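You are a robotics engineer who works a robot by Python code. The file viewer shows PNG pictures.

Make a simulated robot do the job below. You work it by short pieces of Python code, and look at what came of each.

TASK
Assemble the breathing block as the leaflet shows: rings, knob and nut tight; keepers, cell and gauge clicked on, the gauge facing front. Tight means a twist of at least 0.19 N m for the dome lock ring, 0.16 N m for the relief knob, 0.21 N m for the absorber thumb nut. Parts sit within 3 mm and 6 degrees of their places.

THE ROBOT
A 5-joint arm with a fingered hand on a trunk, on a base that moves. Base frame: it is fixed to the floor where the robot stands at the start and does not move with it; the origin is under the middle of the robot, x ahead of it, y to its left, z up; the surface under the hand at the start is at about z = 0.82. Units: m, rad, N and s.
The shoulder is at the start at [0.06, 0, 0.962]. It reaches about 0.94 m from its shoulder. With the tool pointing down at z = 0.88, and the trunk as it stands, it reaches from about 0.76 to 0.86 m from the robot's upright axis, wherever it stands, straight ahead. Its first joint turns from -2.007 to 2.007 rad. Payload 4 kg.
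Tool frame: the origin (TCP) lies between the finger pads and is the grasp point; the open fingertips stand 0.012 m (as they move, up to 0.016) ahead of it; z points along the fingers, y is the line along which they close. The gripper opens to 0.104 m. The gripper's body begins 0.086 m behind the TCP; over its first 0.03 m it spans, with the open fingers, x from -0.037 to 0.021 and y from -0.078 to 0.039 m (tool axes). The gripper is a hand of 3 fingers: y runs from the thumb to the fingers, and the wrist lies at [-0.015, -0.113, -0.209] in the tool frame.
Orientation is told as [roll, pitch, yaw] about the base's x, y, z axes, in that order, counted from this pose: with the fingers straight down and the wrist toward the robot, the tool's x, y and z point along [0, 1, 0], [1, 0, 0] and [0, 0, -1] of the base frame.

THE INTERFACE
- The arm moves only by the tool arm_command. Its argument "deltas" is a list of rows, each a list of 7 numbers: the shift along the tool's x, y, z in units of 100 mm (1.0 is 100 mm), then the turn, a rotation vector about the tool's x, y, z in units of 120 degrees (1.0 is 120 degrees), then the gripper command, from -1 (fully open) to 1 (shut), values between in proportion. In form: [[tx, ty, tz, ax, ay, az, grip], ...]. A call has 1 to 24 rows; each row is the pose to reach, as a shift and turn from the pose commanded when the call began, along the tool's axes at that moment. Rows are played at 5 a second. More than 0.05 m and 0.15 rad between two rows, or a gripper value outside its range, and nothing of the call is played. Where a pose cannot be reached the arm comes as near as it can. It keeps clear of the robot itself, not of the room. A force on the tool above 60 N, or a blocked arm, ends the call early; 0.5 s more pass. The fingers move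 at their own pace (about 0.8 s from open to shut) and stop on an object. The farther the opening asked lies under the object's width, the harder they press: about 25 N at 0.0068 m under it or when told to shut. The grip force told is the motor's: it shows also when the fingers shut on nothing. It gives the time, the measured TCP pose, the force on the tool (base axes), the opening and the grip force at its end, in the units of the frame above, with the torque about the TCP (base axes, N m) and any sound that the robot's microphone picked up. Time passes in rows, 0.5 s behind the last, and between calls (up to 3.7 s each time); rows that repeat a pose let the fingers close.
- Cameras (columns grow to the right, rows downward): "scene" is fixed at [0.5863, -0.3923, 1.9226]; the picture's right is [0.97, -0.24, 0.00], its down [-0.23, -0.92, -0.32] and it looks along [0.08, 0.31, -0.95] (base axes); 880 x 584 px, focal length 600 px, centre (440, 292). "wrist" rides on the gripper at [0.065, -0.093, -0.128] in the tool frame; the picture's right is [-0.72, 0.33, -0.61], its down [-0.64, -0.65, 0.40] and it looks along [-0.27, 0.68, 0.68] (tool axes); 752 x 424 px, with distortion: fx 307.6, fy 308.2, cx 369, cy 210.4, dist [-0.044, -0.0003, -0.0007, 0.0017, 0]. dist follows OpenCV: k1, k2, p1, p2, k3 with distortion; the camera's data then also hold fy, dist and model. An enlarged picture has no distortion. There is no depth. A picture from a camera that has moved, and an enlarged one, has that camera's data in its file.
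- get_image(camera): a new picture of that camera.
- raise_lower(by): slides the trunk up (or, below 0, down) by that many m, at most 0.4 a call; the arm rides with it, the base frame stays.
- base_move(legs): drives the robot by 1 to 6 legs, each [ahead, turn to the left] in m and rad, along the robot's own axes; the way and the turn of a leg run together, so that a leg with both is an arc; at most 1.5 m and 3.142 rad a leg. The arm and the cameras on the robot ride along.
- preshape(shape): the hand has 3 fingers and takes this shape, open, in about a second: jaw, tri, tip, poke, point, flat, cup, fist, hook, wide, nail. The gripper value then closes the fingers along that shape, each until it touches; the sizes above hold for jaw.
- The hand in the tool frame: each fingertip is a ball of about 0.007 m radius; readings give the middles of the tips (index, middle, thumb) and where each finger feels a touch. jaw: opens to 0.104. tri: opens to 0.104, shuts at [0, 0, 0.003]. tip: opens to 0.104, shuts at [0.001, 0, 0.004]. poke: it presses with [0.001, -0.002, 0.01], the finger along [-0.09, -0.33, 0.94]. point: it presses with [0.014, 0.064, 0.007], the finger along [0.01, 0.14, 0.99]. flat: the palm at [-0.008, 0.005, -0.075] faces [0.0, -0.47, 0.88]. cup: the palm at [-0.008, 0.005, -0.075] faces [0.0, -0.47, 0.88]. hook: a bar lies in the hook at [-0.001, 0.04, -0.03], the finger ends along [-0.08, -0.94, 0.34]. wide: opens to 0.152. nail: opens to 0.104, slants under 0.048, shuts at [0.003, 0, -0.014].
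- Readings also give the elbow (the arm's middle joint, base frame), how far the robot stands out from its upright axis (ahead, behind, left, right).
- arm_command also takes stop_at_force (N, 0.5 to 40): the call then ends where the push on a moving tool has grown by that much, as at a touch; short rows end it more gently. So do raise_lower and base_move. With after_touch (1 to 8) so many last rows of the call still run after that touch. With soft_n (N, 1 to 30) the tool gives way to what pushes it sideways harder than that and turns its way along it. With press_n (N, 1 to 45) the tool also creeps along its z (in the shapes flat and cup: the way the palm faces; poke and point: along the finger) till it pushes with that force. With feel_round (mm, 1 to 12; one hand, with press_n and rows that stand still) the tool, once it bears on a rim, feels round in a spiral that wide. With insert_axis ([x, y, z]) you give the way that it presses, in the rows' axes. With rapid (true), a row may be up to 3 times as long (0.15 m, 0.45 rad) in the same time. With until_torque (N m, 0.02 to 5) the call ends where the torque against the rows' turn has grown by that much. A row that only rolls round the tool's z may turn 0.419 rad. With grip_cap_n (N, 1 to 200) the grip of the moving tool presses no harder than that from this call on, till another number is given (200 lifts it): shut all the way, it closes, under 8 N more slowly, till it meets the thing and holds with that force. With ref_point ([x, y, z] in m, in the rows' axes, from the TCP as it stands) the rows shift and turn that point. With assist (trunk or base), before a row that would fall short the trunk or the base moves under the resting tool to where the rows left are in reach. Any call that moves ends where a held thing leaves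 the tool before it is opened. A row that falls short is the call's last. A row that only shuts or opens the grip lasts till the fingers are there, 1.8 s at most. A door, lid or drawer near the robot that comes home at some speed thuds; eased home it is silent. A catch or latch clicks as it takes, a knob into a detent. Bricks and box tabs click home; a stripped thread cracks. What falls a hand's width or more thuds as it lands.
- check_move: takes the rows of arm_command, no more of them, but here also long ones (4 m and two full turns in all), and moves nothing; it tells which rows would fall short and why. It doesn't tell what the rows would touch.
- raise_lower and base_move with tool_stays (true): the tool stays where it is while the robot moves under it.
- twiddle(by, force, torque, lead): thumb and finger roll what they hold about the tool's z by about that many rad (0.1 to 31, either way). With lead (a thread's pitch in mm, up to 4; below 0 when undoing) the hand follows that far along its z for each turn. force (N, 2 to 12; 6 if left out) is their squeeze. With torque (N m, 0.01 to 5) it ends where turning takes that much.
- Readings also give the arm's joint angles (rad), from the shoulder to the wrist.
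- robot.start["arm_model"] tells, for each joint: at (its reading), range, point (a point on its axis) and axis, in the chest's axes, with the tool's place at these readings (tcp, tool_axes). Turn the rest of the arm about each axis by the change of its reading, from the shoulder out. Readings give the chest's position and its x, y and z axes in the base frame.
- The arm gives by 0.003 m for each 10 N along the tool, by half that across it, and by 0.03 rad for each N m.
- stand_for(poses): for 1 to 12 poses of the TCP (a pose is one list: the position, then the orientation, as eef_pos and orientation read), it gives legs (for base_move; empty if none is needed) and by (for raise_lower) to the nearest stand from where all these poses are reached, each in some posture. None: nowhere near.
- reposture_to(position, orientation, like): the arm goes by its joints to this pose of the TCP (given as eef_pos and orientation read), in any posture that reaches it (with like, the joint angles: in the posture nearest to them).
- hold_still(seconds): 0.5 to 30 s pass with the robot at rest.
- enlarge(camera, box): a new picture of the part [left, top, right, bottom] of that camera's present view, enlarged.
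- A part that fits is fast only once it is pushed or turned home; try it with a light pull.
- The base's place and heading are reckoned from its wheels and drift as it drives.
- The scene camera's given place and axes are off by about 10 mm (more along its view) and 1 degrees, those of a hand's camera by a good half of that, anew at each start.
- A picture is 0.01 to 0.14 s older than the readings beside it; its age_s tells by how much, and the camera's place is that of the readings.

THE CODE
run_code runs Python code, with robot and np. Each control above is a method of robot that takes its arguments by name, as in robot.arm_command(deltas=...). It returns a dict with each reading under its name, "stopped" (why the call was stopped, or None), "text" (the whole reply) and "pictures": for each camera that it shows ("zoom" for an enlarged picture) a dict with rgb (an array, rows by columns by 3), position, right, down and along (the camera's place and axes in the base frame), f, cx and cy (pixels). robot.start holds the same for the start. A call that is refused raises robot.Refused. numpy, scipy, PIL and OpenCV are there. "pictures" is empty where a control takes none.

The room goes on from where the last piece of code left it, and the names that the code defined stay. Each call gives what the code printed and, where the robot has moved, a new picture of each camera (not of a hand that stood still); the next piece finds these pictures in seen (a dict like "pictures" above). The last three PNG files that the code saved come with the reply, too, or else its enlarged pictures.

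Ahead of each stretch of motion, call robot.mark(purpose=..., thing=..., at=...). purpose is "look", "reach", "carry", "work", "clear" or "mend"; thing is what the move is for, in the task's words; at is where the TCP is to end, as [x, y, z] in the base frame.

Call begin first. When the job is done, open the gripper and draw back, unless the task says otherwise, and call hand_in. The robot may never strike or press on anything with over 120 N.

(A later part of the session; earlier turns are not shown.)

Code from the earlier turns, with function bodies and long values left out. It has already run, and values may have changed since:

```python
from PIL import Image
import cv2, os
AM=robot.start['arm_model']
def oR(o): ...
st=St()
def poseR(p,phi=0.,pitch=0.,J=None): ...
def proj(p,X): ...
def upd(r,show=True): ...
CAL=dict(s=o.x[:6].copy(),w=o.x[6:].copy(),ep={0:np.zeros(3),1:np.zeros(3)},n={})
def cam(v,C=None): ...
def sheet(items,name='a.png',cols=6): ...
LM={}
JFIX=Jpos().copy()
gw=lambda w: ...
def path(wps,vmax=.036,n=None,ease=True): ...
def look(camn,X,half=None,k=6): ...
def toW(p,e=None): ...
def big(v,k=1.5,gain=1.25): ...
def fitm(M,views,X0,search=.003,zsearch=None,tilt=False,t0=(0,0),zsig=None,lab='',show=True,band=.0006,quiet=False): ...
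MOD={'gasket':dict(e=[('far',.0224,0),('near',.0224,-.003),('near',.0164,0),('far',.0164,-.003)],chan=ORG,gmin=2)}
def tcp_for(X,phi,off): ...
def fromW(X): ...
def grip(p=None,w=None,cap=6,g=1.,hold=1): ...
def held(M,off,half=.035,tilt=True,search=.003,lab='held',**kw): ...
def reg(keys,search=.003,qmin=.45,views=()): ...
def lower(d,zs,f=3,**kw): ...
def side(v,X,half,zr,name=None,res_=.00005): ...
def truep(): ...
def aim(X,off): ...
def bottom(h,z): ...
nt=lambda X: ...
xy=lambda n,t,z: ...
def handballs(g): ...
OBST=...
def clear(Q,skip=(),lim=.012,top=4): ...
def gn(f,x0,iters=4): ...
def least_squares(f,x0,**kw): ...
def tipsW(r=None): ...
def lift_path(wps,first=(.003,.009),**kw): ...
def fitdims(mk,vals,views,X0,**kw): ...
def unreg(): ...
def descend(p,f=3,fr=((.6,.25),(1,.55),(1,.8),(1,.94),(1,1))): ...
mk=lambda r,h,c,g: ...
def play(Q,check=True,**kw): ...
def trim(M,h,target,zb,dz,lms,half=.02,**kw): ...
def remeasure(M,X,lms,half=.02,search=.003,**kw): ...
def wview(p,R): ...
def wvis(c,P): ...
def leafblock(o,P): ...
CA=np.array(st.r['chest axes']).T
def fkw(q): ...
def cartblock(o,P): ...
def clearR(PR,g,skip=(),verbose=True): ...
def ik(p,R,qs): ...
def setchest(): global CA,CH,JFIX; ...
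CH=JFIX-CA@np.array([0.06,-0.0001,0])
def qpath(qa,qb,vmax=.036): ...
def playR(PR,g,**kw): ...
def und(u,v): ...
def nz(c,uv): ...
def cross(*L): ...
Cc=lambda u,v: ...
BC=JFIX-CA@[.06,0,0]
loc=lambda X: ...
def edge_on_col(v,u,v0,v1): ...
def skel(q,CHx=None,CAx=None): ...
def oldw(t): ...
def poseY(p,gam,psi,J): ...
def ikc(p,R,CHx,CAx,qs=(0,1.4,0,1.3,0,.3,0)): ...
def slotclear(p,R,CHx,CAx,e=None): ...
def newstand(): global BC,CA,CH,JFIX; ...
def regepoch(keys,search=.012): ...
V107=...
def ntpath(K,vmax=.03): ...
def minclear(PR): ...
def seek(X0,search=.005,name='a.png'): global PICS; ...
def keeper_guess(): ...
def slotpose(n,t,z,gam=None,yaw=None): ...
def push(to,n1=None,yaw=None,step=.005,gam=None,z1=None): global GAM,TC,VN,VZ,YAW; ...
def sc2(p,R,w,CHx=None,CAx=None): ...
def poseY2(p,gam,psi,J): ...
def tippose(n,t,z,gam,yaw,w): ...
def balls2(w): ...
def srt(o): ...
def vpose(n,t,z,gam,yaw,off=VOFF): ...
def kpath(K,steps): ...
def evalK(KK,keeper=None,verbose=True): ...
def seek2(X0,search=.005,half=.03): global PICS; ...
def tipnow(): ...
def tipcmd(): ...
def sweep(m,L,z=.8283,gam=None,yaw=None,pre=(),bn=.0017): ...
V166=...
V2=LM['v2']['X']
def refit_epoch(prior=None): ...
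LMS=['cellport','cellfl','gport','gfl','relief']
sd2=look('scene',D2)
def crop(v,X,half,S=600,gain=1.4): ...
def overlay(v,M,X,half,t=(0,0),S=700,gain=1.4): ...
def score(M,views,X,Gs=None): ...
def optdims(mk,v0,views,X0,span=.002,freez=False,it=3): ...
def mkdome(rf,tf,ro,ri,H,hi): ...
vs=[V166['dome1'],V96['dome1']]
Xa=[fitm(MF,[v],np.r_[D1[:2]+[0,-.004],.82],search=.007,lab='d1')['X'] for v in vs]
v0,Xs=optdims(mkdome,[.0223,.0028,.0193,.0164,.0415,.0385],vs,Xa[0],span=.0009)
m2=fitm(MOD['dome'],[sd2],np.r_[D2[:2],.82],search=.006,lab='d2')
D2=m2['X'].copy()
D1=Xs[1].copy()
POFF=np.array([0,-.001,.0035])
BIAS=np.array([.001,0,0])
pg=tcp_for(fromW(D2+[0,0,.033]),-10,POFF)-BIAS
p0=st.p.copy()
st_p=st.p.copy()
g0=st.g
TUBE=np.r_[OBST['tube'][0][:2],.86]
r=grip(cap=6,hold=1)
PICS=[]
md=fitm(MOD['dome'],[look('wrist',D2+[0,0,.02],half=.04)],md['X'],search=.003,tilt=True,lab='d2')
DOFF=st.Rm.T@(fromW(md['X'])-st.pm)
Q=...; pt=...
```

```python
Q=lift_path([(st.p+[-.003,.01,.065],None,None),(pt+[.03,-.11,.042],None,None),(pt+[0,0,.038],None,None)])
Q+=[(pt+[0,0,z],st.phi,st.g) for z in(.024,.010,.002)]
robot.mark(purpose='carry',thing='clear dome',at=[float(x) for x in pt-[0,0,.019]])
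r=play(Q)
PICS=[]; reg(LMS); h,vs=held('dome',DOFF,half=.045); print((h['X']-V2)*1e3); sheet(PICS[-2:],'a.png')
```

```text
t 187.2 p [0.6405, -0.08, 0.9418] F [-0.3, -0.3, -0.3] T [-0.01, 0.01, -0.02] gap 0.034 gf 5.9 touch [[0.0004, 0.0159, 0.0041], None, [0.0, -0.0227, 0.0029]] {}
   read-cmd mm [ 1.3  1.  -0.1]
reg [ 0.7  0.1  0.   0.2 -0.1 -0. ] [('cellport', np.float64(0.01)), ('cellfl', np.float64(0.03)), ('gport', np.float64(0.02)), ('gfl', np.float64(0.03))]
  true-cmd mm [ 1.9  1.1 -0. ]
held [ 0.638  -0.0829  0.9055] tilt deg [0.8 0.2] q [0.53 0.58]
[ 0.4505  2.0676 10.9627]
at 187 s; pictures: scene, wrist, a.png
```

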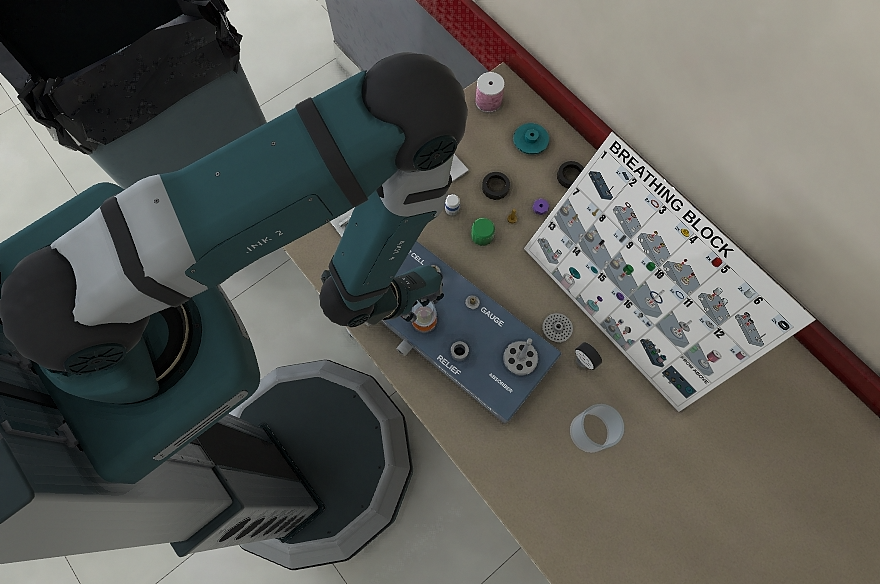

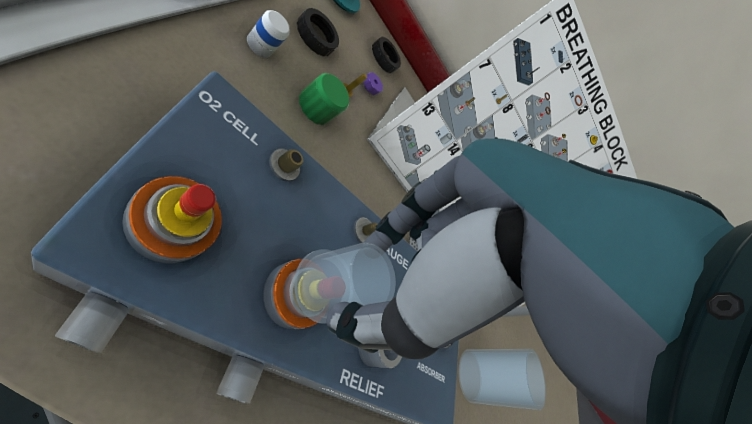

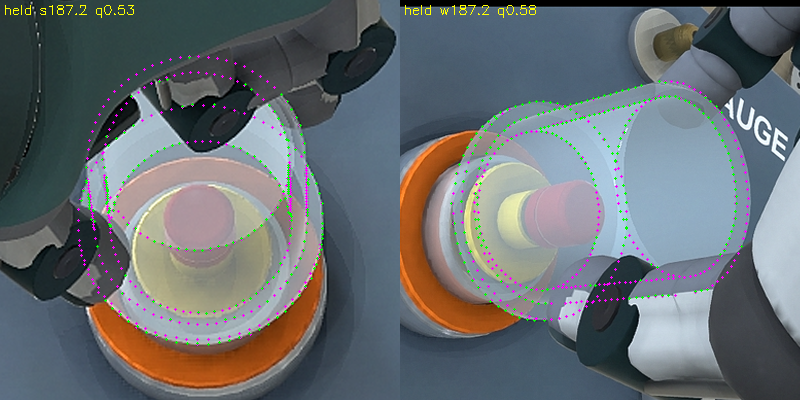

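```python
PICS=[]; d=V2-h['X']; p=st.p+[d[0],d[1],-.0125]; p0=st.p.copy()
r=descend(p,f=2.5,fr=((.8,.25),(1,.6),(1,.9),(1,1)))
LMS=['cellport','cellfl','gport','gfl']
h=remeasure('dome',h['X']+(st.p-p0),LMS,half=.045,search=.002); d=V2-h['X']; print(d*1e3); sheet(PICS[-2:],'a.png')
```

```text
t 188.4 p [0.6388, -0.0844, 0.9286] F [0.2, 0.0, 0.0] T [0.0, -0.01, 0.01] gap 0.0339 gf 6.3 touch [[0.0014, 0.016, 0.0039], None, [-0.0006, -0.0226, 0.0034]] {}
   read-cmd mm [ 0.  -1.4 -0.8]
reg [ 0.3  1.   0.3  0.5 -0.1 -0.3] [('cellport', np.float64(0.03)), ('cellfl', np.float64(0.04)), ('gfl', np.float64(0.02))]
  true-cmd mm [ 0.3 -0.3 -0.5]
now [ 0.6374 -0.0857  0.8928] tilt deg [0.6 0.1] q [0.46 0.5 ]
[0.0775 0.7148 1.6815]
at 188 s; pictures: scene, wrist, a.png
```

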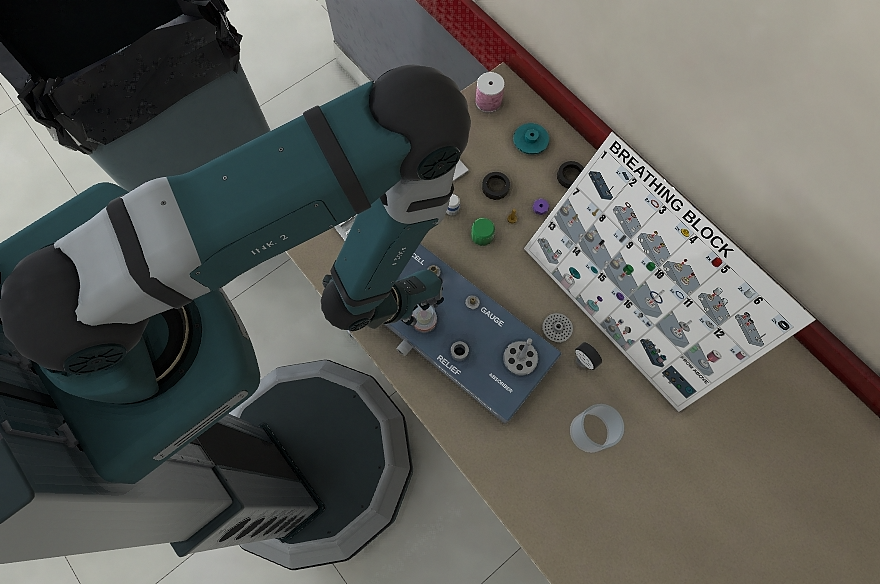

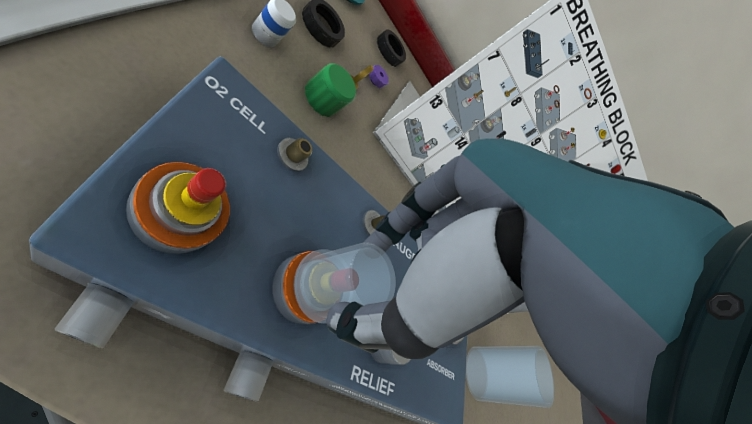

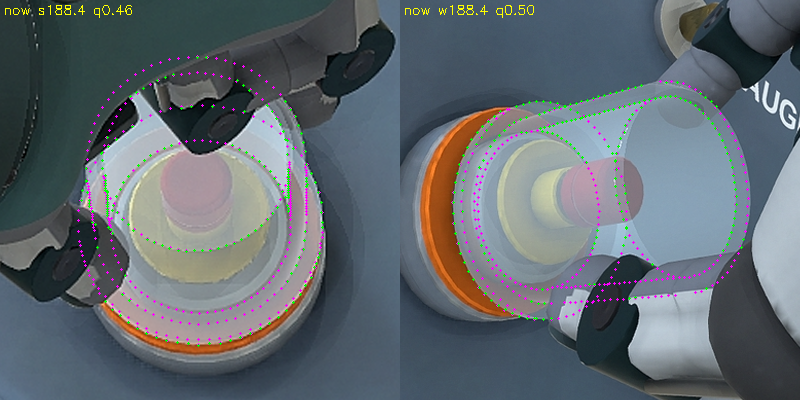

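```python
PICS=[]; p0=st.p.copy(); r=lower(d,[.0015,.004,.0065,.0085,.0098],f=2.5); print(r['stopped'])
h=remeasure('dome',np.r_[V2[:2],.8845],LMS,half=.045,search=.002); print((h['X']-V2)*1e3); sheet(PICS[-2:],'a.png')
```

```text
t 190.3 p [0.6403, -0.0828, 0.9205] F [0.4, 0.3, 1.5] T [0.01, 0.0, 0.01] gap 0.0334 gf 6.0 touch [[0.0002, 0.0156, 0.0034], None, [-0.0008, -0.0227, 0.0028]] {'stopped in row 5': "the force on the tool changed by as much as was asked; the commanded pose now lies on the row's line, as far along as the tool got"}
stopped in row 5: the force on the tool changed by as much as was asked; the commanded pose now lies on the row's line, as far along as the tool got
reg [ 0.8 -0.2  0.2 -0.  -0.2  0. ] [('cellport', np.float64(0.02)), ('cellfl', np.float64(0.02)), ('gfl', np.float64(0.02))]
  true-cmd mm [ 2.2 -0.7  0.2]
now [ 0.6379 -0.0852  0.8845] tilt deg [-0. -0.] q [0.51 0.53]
[  0.4247  -0.2714 -10.0512]
at 190 s; pictures: scene, wrist, a.png
```

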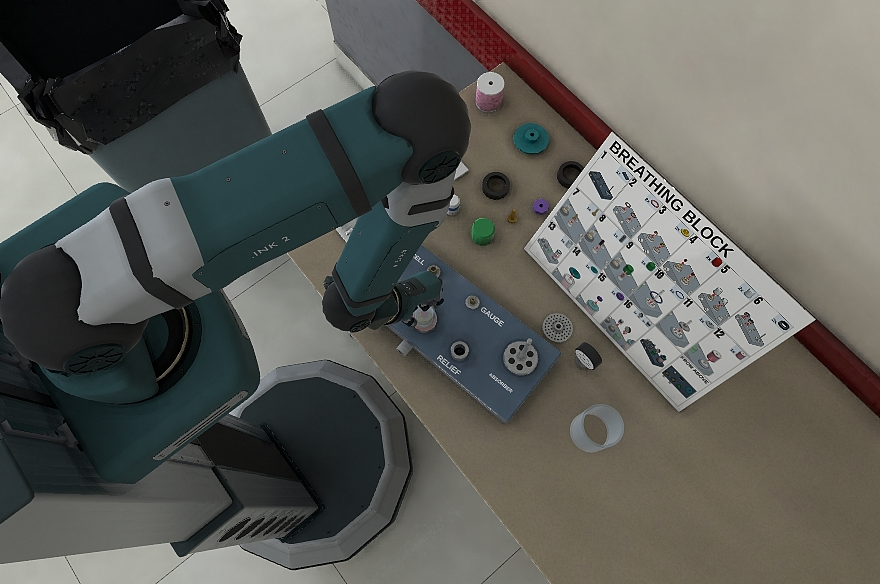

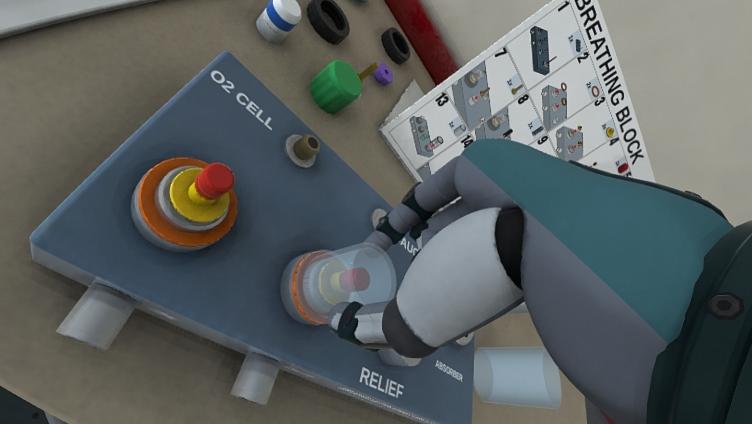

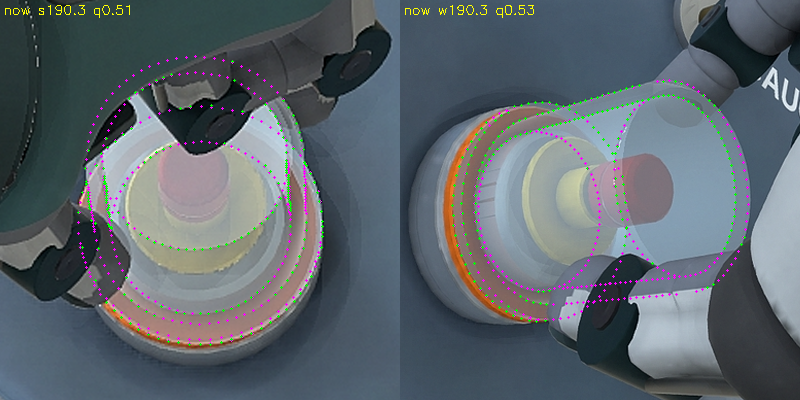

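```python
print(np.round(AM['range'],2))
rng=np.array(AM['range'])
def reach(X,phi,S,off=(0,0,0)):
    J=JFIX.copy(); J[2]=S; C=CH.copy(); C[2]=S; p=fromW(X); R=poseR(p,np.radians(phi),J=J); q,err=ikc(p,R,C,CA)
    mg=np.minimum(q-rng[:,0],rng[:,1]-q)[[0,1,3,5,6]].min()
    return err<2e-4 and mg>.01 and q[3]>.15,q
T={'dome1':(xy(.890,-.003,.8565),-10),'V1 .965':(xy(.533,-.247,.965),-10),'V1 .95 ph0':(xy(.533,-.247,.95),0),'V2 .95':(xy(.551,-.335,.95),0),'ring1':(xy(.855,-.186,.834),0),'ring2':(xy(.993,-.267,.834),0),
   'relief .95':(xy(.563,-.421,.95),0),'poppet':(xy(.834,-.262,.855),-10),'spring':(xy(.81,-.076,.858),-10),'blue':(xy(.71,-.073,.838),-32),'AB 1.01':(xy(.639,-.498,1.01),-32),'AB 1.08':(xy(.639,-.498,1.08),-10),'AB .88':(xy(.639,-.498,.878),-32),
   'cart':(xy(.983,-.018,.875),-10),'lid':(xy(.987,-.15,.84),-10),'nut':(xy(.892,-.286,.834),0),'tube':(xy(.666,-.673,.895),-10),'cellport':(xy(.624,-.269,.93),0),'gport':(xy(.643,-.362,.95),0)}
for k,(X,ph) in T.items():
    ok=[S for S in np.arange(1.05,1.478,.01) if reach(X,ph,S)[0]]; print(k,np.round([min(ok),max(ok)],2) if ok else None,len(ok))
```

```text
[[-1.95  1.95]
 [-0.31  2.71]
 [ 0.    0.  ]
 [ 0.03  2.57]
 [ 0.    0.  ]
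 [-2.01  2.01]
 [-3.    3.  ]]
dome1 [1.05 1.41] 37
V1 .965 [1.37 1.47] 11
V1 .95 ph0 [1.35 1.47] 13
V2 .95 [1.33 1.47] 15
ring1 [1.05 1.47] 43
ring2 [1.05 1.28] 24
relief .95 [1.05 1.47] 24
poppet [1.05 1.47] 43
spring [1.05 1.47] 43
blue [1.05 1.47] 43
AB 1.01 [1.05 1.47] 43
AB 1.08 [1.05 1.47] 43
AB .88 [1.05 1.47] 43
cart [1.05 1.22] 18
lid [1.05 1.28] 24
nut [1.05 1.46] 42
tube [1.05 1.47] 43
cellport [1.05 1.47] 43
gport [1.05 1.47] 43
at 190 s; pictures: none, as the robot has not moved
```

```python
OBST['v2']=(LM['v2']['X'],.023,.927); OBST.pop('dome2')
def leave(w0,wps,up=(0,.003),**kw):
    """open to w0 on the spot, then flow on along wps"""
    p0,g0=st.p.copy(),st.g; Q=[(p0+[0,0,z],st.phi,gw(w0)) for z in up]; st.p,st.g=Q[-1][0],gw(w0); Q+=path(wps,**kw); st.p,st.g=p0,g0; return Q
def trunk(by,**kw):
    global CH,JFIX,BC
    r=upd(robot.raise_lower(by=by,**kw)); dz=r['chest position'][2]-CH[2]; dz=by if abs(dz-by)<.001 else dz
    CH=CH+[0,0,dz]; JFIX=JFIX+[0,0,dz]
    if not kw.get('tool_stays'): st.p=st.p+[0,0,dz]
    print('shoulder',CH[2],'read-cmd mm',np.round((st.pm-st.p)*1e3,1)); return r
pg=tcp_for(fromW(D1+[0,0,.033]),-10,POFF)-BIAS; DZ=.036; p0=st.p.copy()
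Q=leave(.054,[(p0+[0,0,.034],None,gw(.058)),(p0+[.03,.08,.036],None,gw(.06)),(pg+[-.03,-.06,DZ+.025],None,gw(.062)),(pg+[0,0,DZ],None,gw(.062))])
clear(Q[4:]); print(len(Q))
robot.mark(purpose='reach',thing='clear dome (far one)',at=[float(x) for x in pg])
r=play(Q)
PICS=[]; reg(['cart','lid']); md=fitm(MOD['dome'],[look('wrist',D1+[0,0,.02],half=.04)],D1,search=.004,lab='d1'); print('needed mm',(aim(md['X']+[0,0,.033],POFF)-st.p)*1e3); sheet(PICS,'a.png')
```

```text
clearance [('dome1', (0.021, 'ttip')), ('v2', (0.023, 'ttip')), ('cart', (0.035, 'itip')), ('v1', (0.038, 'ttip'))]
18
t 194.9 p [0.8107, 0.3599, 0.8915] F [-0.7, -0.6, -0.5] T [0.02, 0.04, 0.01] gap 0.0608 gf 0.0 touch None {}
   read-cmd mm [ 0.  -0.1 -0.9]
reg [ 0.6 -1.   0.4 -0.5 -0.7 -0.2] [('lid', np.float64(0.02))]
  true-cmd mm [ 0.6 -1.  -0.5]
d1 [0.8152 0.3562 0.82  ] tilt deg [ 0. -0.] q [0.83]
needed mm [ -0.1261   0.7377 -35.4539]
at 195 s; pictures: scene, wrist, a.png
```

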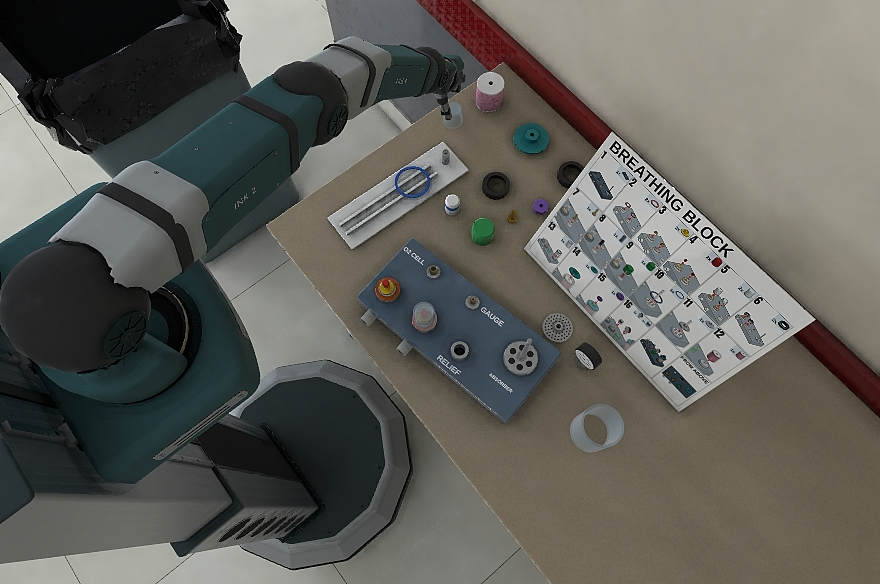

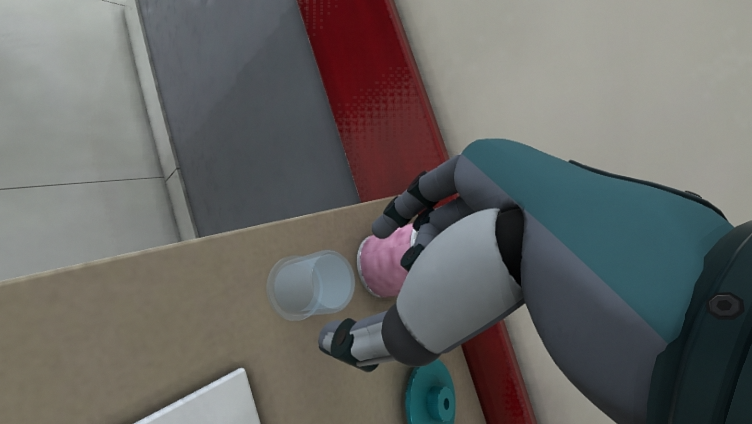

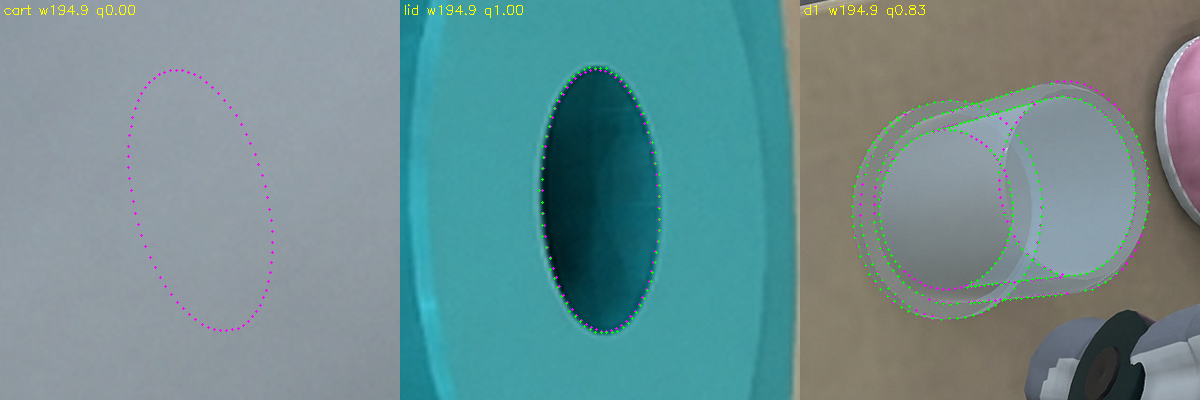

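```python
D1=md['X'].copy(); trunk(-.0355); r=grip(cap=6,hold=1); print(r['fingertips'])
PICS=[]; md=fitm(MOD['dome'],[look('wrist',D1+[0,0,.02],half=.04)],md['X'],search=.004,tilt=True,lab='d1'); DOFF=st.Rm.T@(fromW(md['X'])-st.pm); print('base in tool mm',DOFF*1e3)
V1=LM['v1']['X']
if r['finger_gap']>.03 and r['gripper_force']>4 and md['q'][0]>.5:
    pt=tcp_for(fromW(np.r_[V1[:2],.903]),-10,DOFF)-[.0015,.0005,0]
    Q=lift_path([(st.p+[-.02,-.03,.065],None,None),(pt+[.05,.10,.032],None,None),(pt+[0,0,.031],None,None)])
    Q+=[(pt+[0,0,z],st.phi,st.g) for z in(.022,.010,.002)]
    print(len(Q)); print(np.round([nt(toW(p+poseR(p,ph,J=JFIX)@DOFF)[0]) for p,ph,g in Q],3)); clear(Q[3:],skip=('dome1','v1'))
    robot.mark(purpose='carry',thing='clear dome',at=[float(x) for x in pt-[0,0,.019]])
    r=play(Q)
    if r:
        reg(LMS); h,vs=held('dome',DOFF,half=.045); print((h['X']-V1)*1e3)
sheet(PICS,'a.png',4)
```

```text
t 196.0 p [0.8119, 0.3594, 0.8556] o [-0.176, 0.001, 1.032] F [-0.3, -1.3, 0.1] T [0.01, -0.01, -0.04] gap 0.0608 gf 0.0 stop None {}
shoulder 1.3858 read-cmd mm [ 1.2 -0.6 -1.3]
t 197.9 p [0.8119, 0.3593, 0.8551] F [0.22, 0.1, 0.09] T [0.0, 0.0, 0.05] gap 0.0344 gf 5.7 touch [[-0.0002, 0.0183, 0.0042], None, [-0.0014, -0.0222, 0.0032]] {}
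   read-cmd mm [ 1.2 -0.7 -1.8]
[[0.0007, 0.0225, 0.0036], [-0.0091, -0.005, -0.0528], [0.0003, -0.0272, 0.0028]]
d1 [0.8142 0.3553 0.82  ] tilt deg [ 0.2 -0.1] q [0.65]
base in tool mm [ 6.6971 -2.3375 34.4633]
20
[[ 0.887 -0.002  0.825]
 [ 0.887 -0.002  0.831]
 [ 0.88  -0.007  0.845]
 [ 0.862 -0.017  0.872]
 [ 0.837 -0.033  0.889]
 [ 0.81  -0.051  0.896]
 [ 0.781 -0.07   0.902]
 [ 0.753 -0.088  0.908]
 [ 0.725 -0.106  0.913]
 [ 0.696 -0.125  0.919]
 [ 0.668 -0.143  0.925]
 [ 0.64  -0.161  0.93 ]
 [ 0.612 -0.181  0.934]
 [ 0.585 -0.202  0.934]
 [ 0.559 -0.223  0.934]
 [ 0.54  -0.239  0.934]
 [ 0.53  -0.246  0.934]
 [ 0.53  -0.246  0.925]
 [ 0.53  -0.246  0.913]
 [ 0.53  -0.246  0.905]]
clearance [('v2', (0.058, 'ttip')), ('spring', (0.059, 'ttip')), ('block', (0.059, 'itip')), ('cart', (0.078, 'itip'))]
t 202.4 p [0.5869, -0.0092, 0.9398] F [0.1, -0.1, -0.9] T [0.01, 0.0, 0.01] gap 0.0344 gf 2.9 touch [[0.0008, 0.0182, 0.0047], None, [-0.0008, -0.0211, 0.0032]] {}
   read-cmd mm [ 0.9  1.  -0.3]
reg [0. 0. 0. 0. 0. 0.] []
  true-cmd mm [ 0.9  1.  -0.3]
held [ 0.5859 -0.013   0.9029] tilt deg [-1.   1.3] q [0.51 0.56]
[-0.2943 -1.7971  8.3508]
at 202 s; pictures: scene, wrist, a.png
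```

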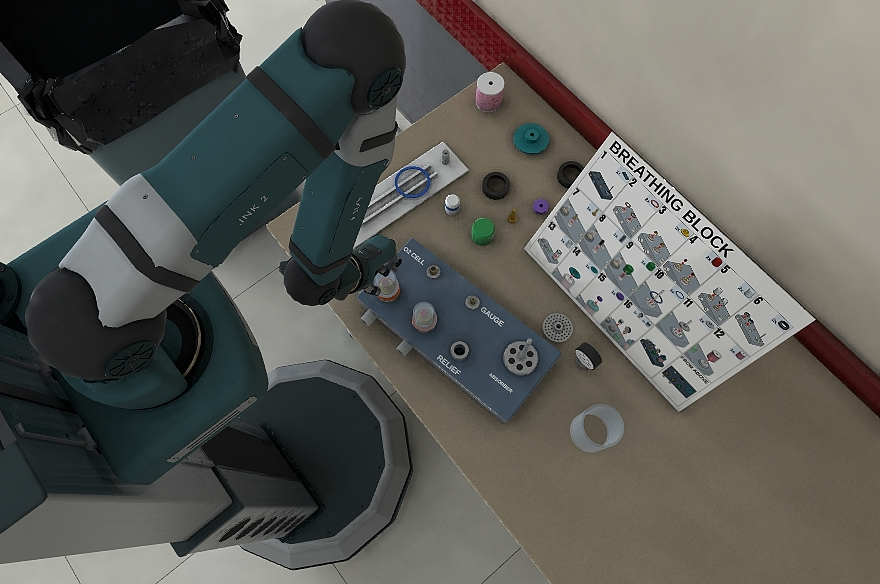

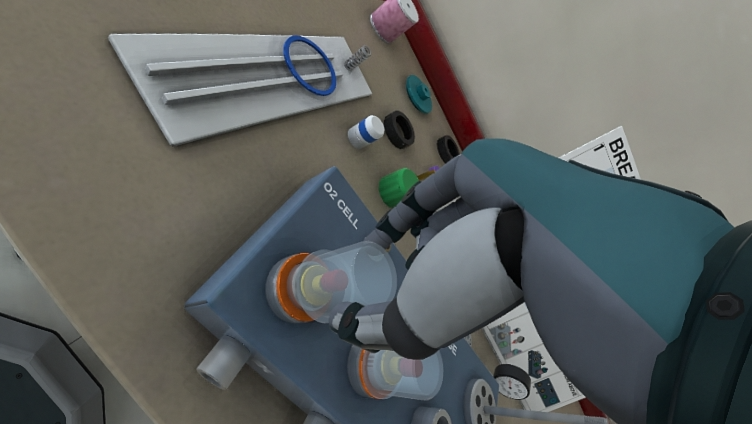

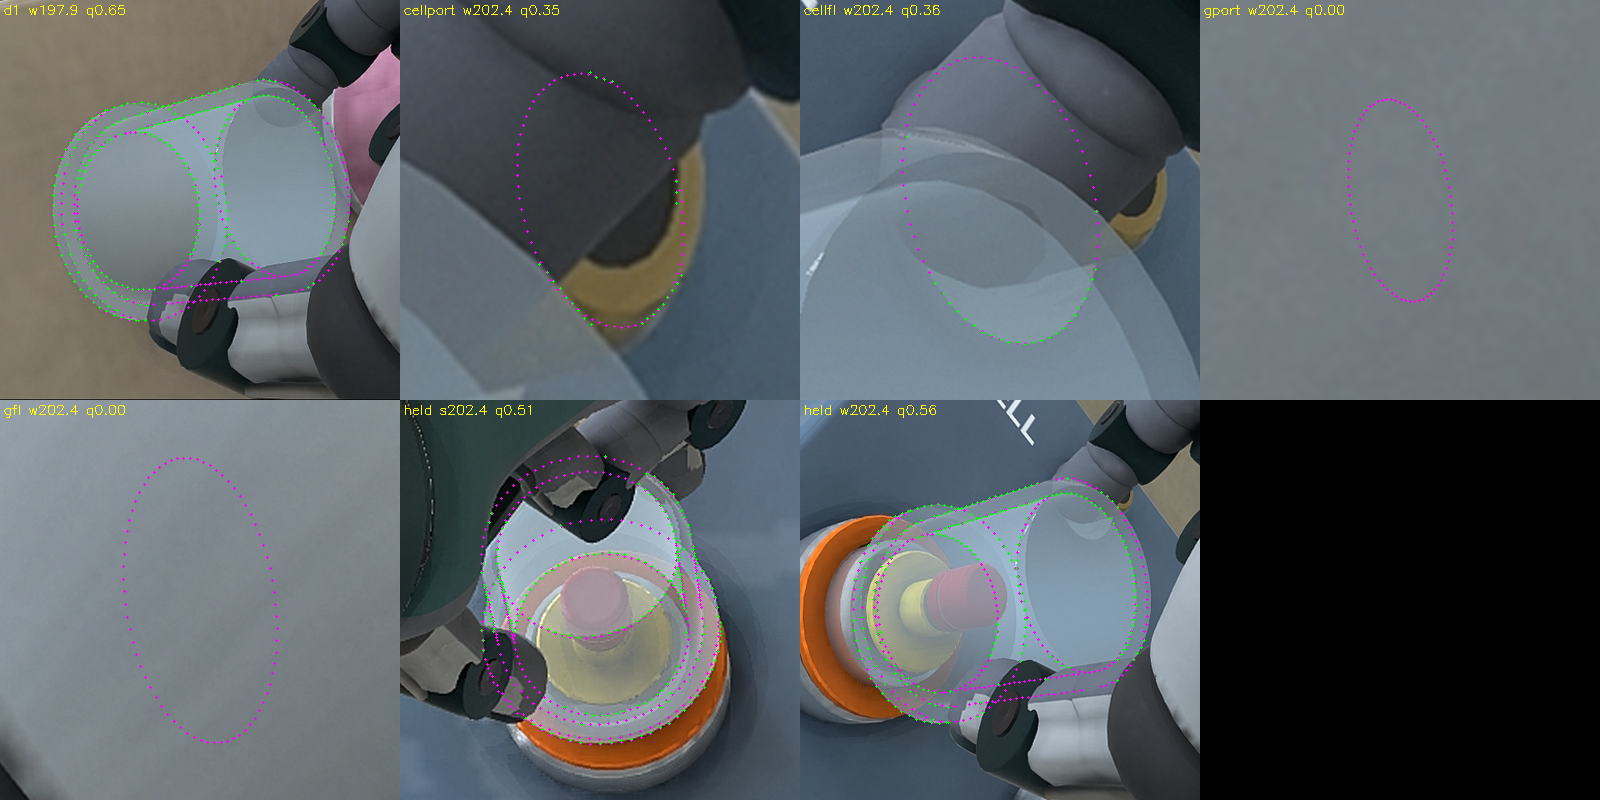

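```python
LM['kp1']=dict(X=np.r_[V1[:2],.9186],M='keeper',r=.007); LM['kp2']=dict(X=np.r_[V2[:2],.9186],M='keeper',r=.007)
PICS=[]; unreg(); LMS1=['kp1','kp2','ab0','ab1','lid']; reg(LMS1,search=.002); h,vs=held('dome',DOFF,half=.045); print((h['X']-V1)*1e3)
sheet(PICS,'a.png',4)
```

```text
reg [ 0.7  0.2 -0.2 -0.1 -0.4  0.2] [('kp1', np.float64(0.02)), ('kp2', np.float64(0.04)), ('ab0', np.float64(0.04)), ('ab1', np.float64(0.02)), ('lid', np.float64(0.01))]
  true-cmd mm [ 1.6  1.2 -0.5]
held [ 0.5861 -0.0129  0.9032] tilt deg [-1.   1.1] q [0.55 0.57]
[-0.1024 -1.6662  8.6916]
at 202 s; pictures: a.png
```

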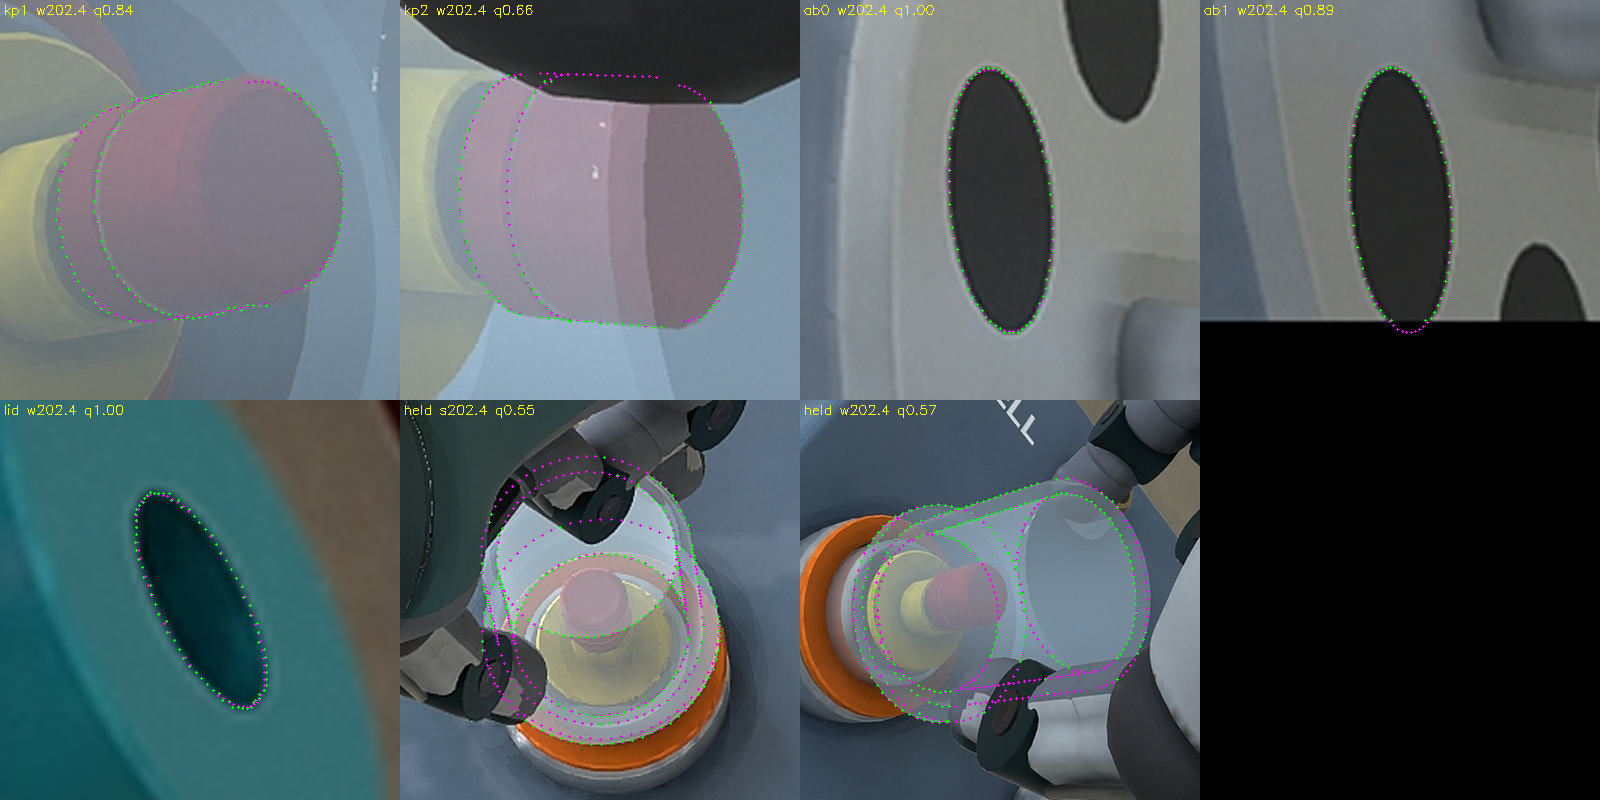

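```python
PICS=[]; d=V1-h['X']; p=st.p+[d[0]*.9,d[1]*.9,-.0102]; p0=st.p.copy()
r=descend(p,f=2.5,fr=((.8,.25),(1,.6),(1,.9),(1,1)))
h=remeasure('dome',h['X']+(st.p-p0),LMS1,half=.045,search=.002); d=V1-h['X']; print(d*1e3); P1=PICS[-2:]
if not r['stopped'] and np.hypot(*d[:2])<.002:
    dz=h['X'][2]-.8845; r=lower(d,[.0015,.004,dz-.002,dz,dz+.0012],f=2.5); print(r['stopped'])
    h=remeasure('dome',np.r_[V1[:2],.8845],LMS1,half=.045,search=.002); print((h['X']-V1)*1e3)
sheet(P1+PICS[-2:],'a.png')
```

```text
t 203.5 p [0.5858, -0.0092, 0.9294] F [-0.6, -0.6, -0.3] T [0.0, -0.05, 0.03] gap 0.0344 gf 2.8 touch [[0.0002, 0.0176, 0.0037], None, [-0.0009, -0.0211, 0.0032]] {}
   read-cmd mm [-0.3 -0.5 -0.5]
reg [ 1.1  0.4 -0.  -1.  -0.4  0.3] [('kp1', np.float64(0.02)), ('kp2', np.float64(0.0)), ('ab0', np.float64(0.04)), ('ab1', np.float64(0.06)), ('lid', np.float64(0.01))]
  true-cmd mm [ 0.9 -0.1 -0.5]
now [ 0.5866 -0.0121  0.8929] tilt deg [-0.9  1.1] q [0.5  0.51]
[-0.3191  0.868   1.6408]
t 205.3 p [0.5853, -0.0078, 0.9204] F [-0.4, -0.8, 2.4] T [-0.03, 0.0, 0.02] gap 0.0331 gf 3.4 touch [[-0.0009, 0.0172, 0.004], None, [-0.001, -0.0229, 0.0032]] {'stopped in row 5': "the force on the tool changed by as much as was asked; the commanded pose now lies on the row's line, as far along as the tool got"}
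stopped in row 5: the force on the tool changed by as much as was asked; the commanded pose now lies on the row's line, as far along as the tool got
reg [ 1.   0.1  0.  -0.5  2.   0.2] [('kp1', np.float64(0.03)), ('kp2', np.float64(0.01)), ('ab0', np.float64(0.01)), ('lid', np.float64(0.02))]
  true-cmd mm [0.6 0.1 0. ]
now [ 0.5867 -0.0108  0.8846] tilt deg [-0.3 -0. ] q [0.54 0.54]
[ 0.4727  0.445  -9.9632]
at 205 s; pictures: scene, wrist, a.png
```

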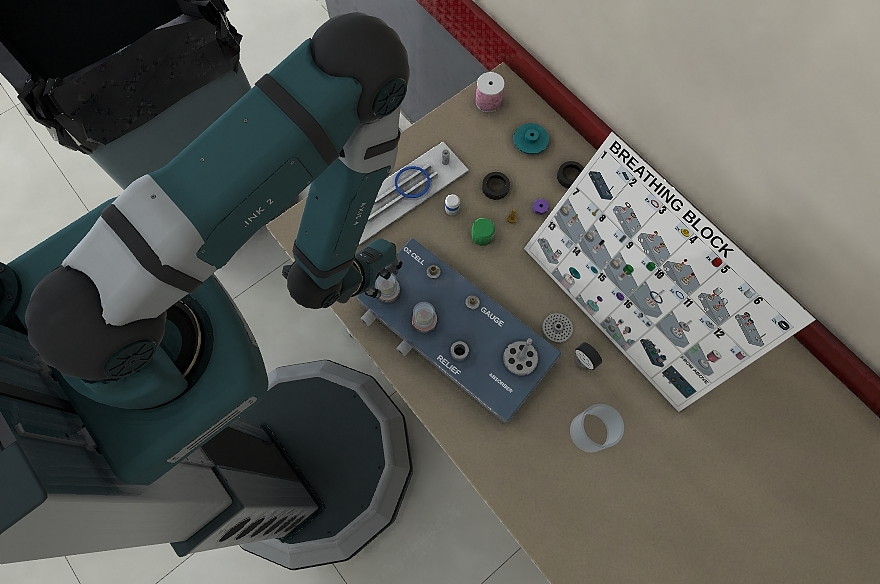

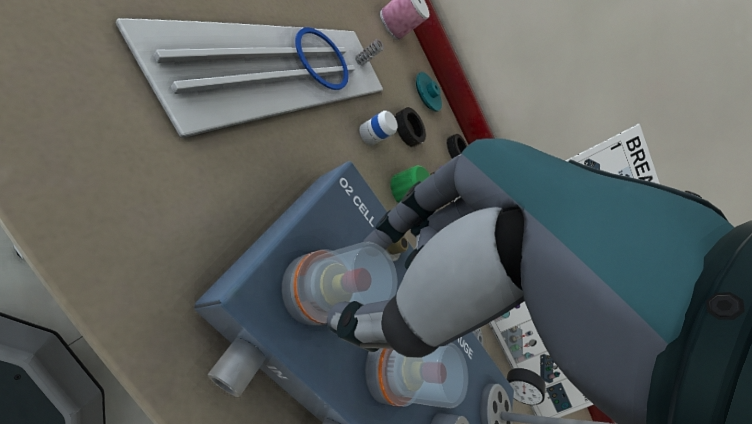

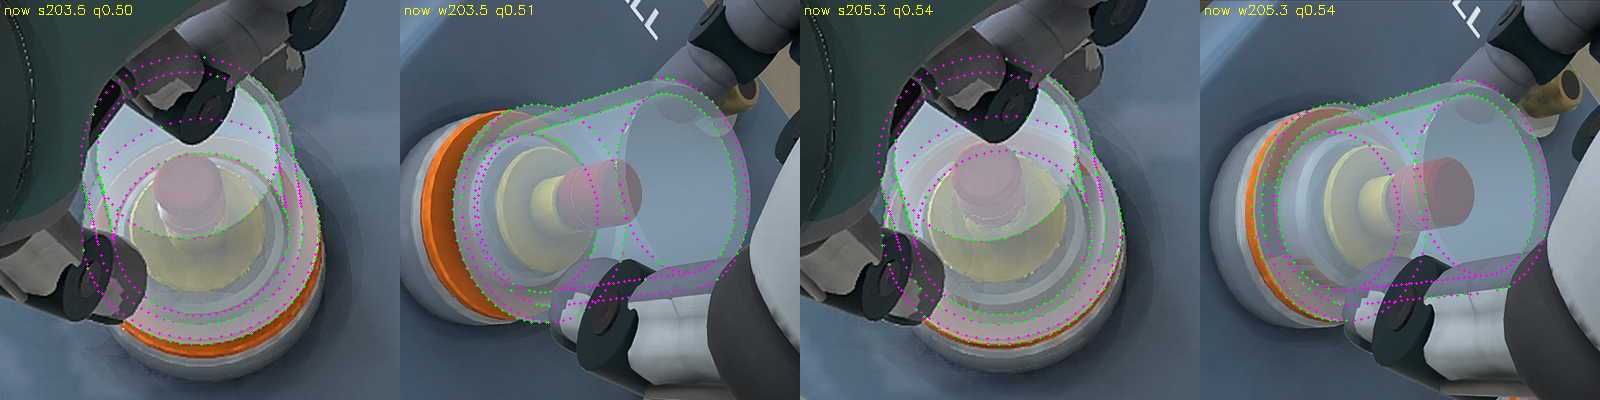

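```python
OBST['v1']=(V1,.023,.927); OBST.pop('dome1')
Xm=toW(truep()+st.Rm@[-.008,.012,-.035])[0]; vw=look('wrist',Xm,half=.035); vs_=look('scene',Xm)
def toolgrid(v,x,yr=(-.03,.05),zr=(-.075,.015),res=.00012):
    ys=np.arange(*yr,res); zs=np.arange(*zr,res); gy,gz=np.meshgrid(ys,zs); r=v['r']; n=CAL['n'].get(v['t'],np.zeros(6))
    P=toW(np.c_[np.full(gy.size,x),gy.ravel(),gz.ravel()]@oR(r['orientation']).T+r['eef_pos']+n[:3],CAL['ep'][v['epoch']]); uv=proj(cam(v),P).reshape(gy.shape+(2,)).astype(np.float32)
    im=cv2.remap(np.clip(v['rgb']*1.5,0,255).astype(np.uint8),uv[...,0],uv[...,1],cv2.INTER_CUBIC)
    for z in range(-70,11,10): y=int((z/1e3-zr[0])/res); cv2.line(im,(0,y),(im.shape[1],y),(0,160,160),1); cv2.putText(im,str(z),(2,y-2),0,.45,(0,255,255),1)
    for y in range(-20,50,10): u=int((y/1e3-yr[0])/res); cv2.line(im,(u,0),(u,im.shape[0]),(0,160,160),1); cv2.putText(im,str(y),(u+2,14),0,.45,(0,255,255),1)
    return im
Image.fromarray(np.hstack([toolgrid(vw,-.003),toolgrid(vs_,-.018)])).save('a.png')
Image.fromarray(np.hstack([big(vw,1.4,1.5)[:584],crop(vs_,Xm,.05,584)])).save('b.png'); print(st.r['fingertips'])
```

```text
[[-0.0001, 0.0217, 0.0037], [-0.009, -0.0043, -0.0541], [0.001, -0.0281, 0.0034]]
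at 205 s; pictures: a.png, b.png
```

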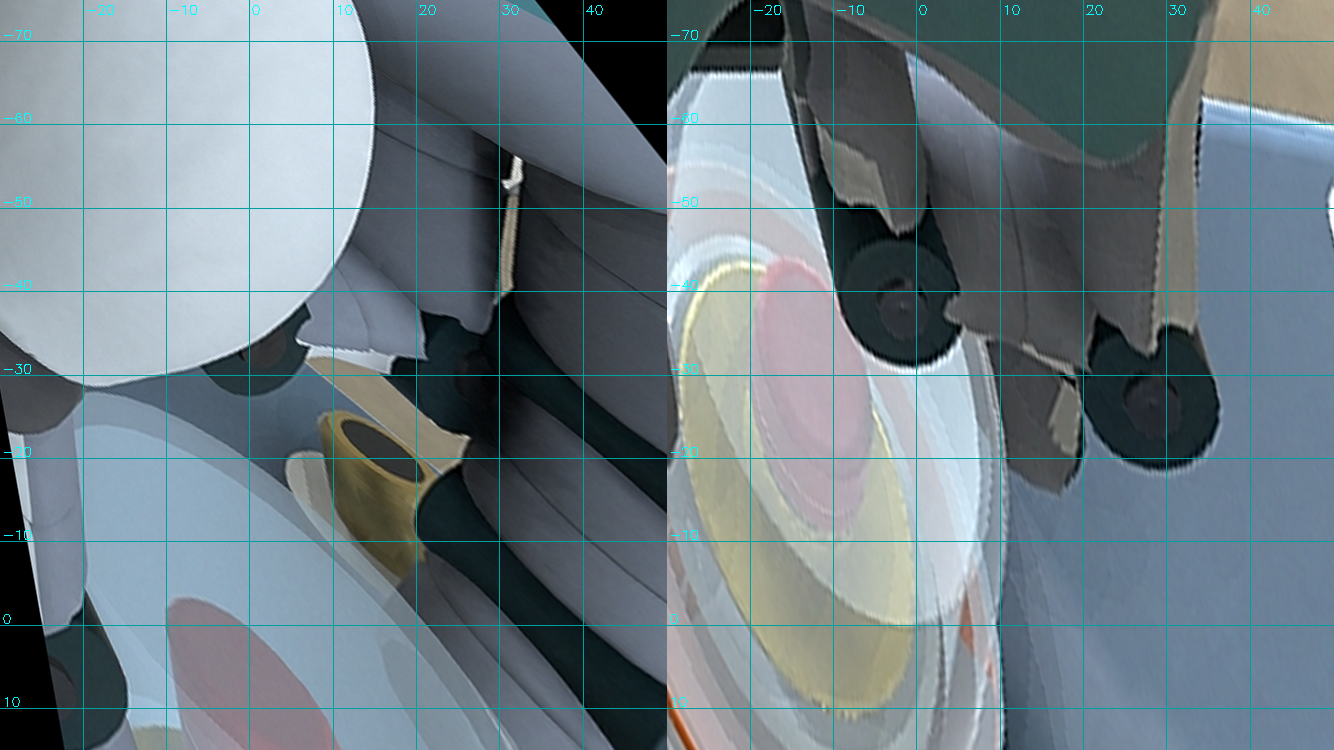

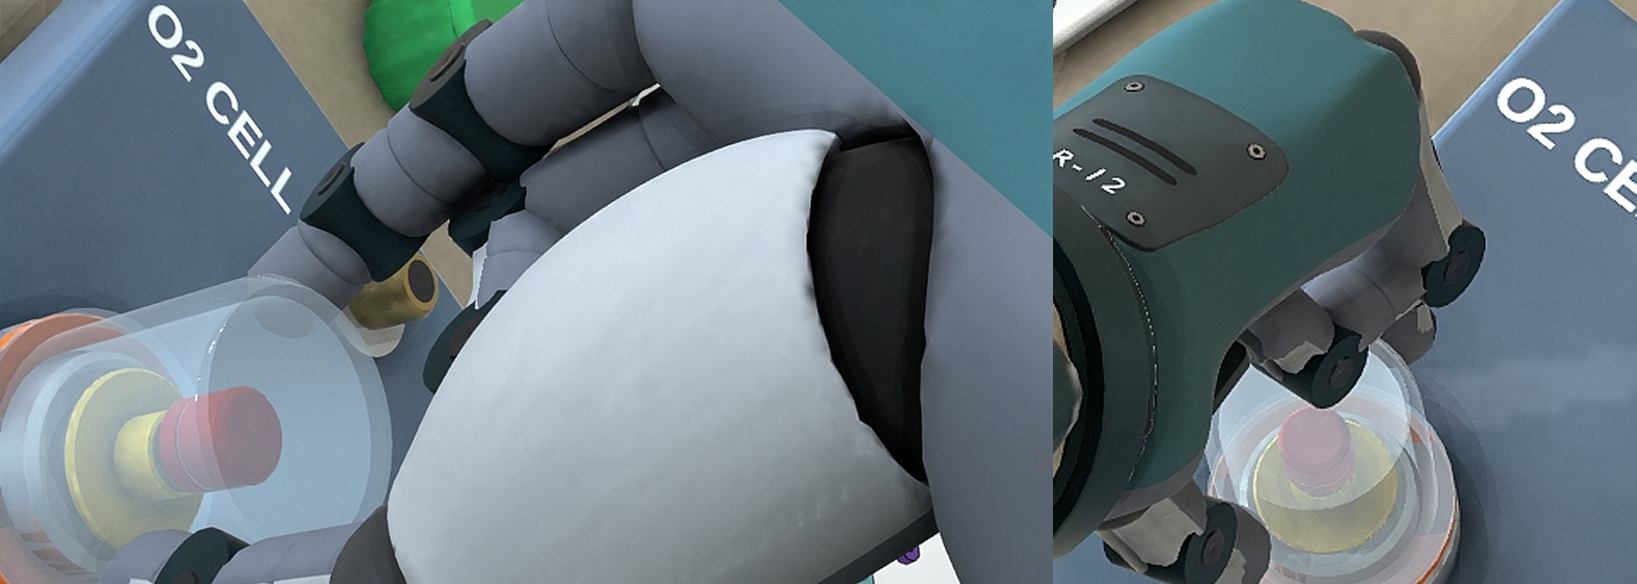

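```python
def mkring(rh,rt,H,rb,tl): return dict(e=[('all',rh,H),('all',rt,H),('far',rh,H-tl),('near',rb,0.0003)],gmin=.5)
R1=np.r_[OBST['ring1'][0][:2],.82]; vs=[V107['ring1'],V166['ring1'],look('scene',R1)]
Xa=[fitm(MOD['ringhole'],[v],R1+[0,0,.0172],search=.008,lab='r1')['X'] for v in vs]
v0,Xs=optdims(mkring,[.0202,.028,.0172,.0295,.003],vs,Xa[0]-[0,0,.0172],span=.0012)
Image.fromarray(np.hstack([overlay(v,mkring(*v0),X,.042,S=640) for v,X in zip(vs,Xs)])).save('a.png')
vv=look('wrist',np.r_[V2[:2],.88],half=.03); Image.fromarray(side(vv,np.r_[V2[:2],.88]-0*V2,.03,(.855,.90),res_=.00006)).save('b.png')
vr=look('wrist',R1+[0,0,.008],half=.035); Image.fromarray(big(vr,1.5,1.8)).save('c.png')
```

```text
r1 [0.8576 0.173  0.8372] tilt deg [ 0. -0.] q [0.58]
r1 [0.8581 0.1706 0.8372] tilt deg [0. 0.] q [0.79]
r1 [0.8573 0.1725 0.8372] tilt deg [-0.  0.] q [0.85]
dims mm [20.08 28.3  16.9  28.6   3.42] [array([0.8576, 0.173 , 0.82  ]), array([0.8581, 0.1706, 0.82  ]), array([0.8573, 0.1725, 0.82  ])]
at 205 s; pictures: a.png, b.png, c.png
```

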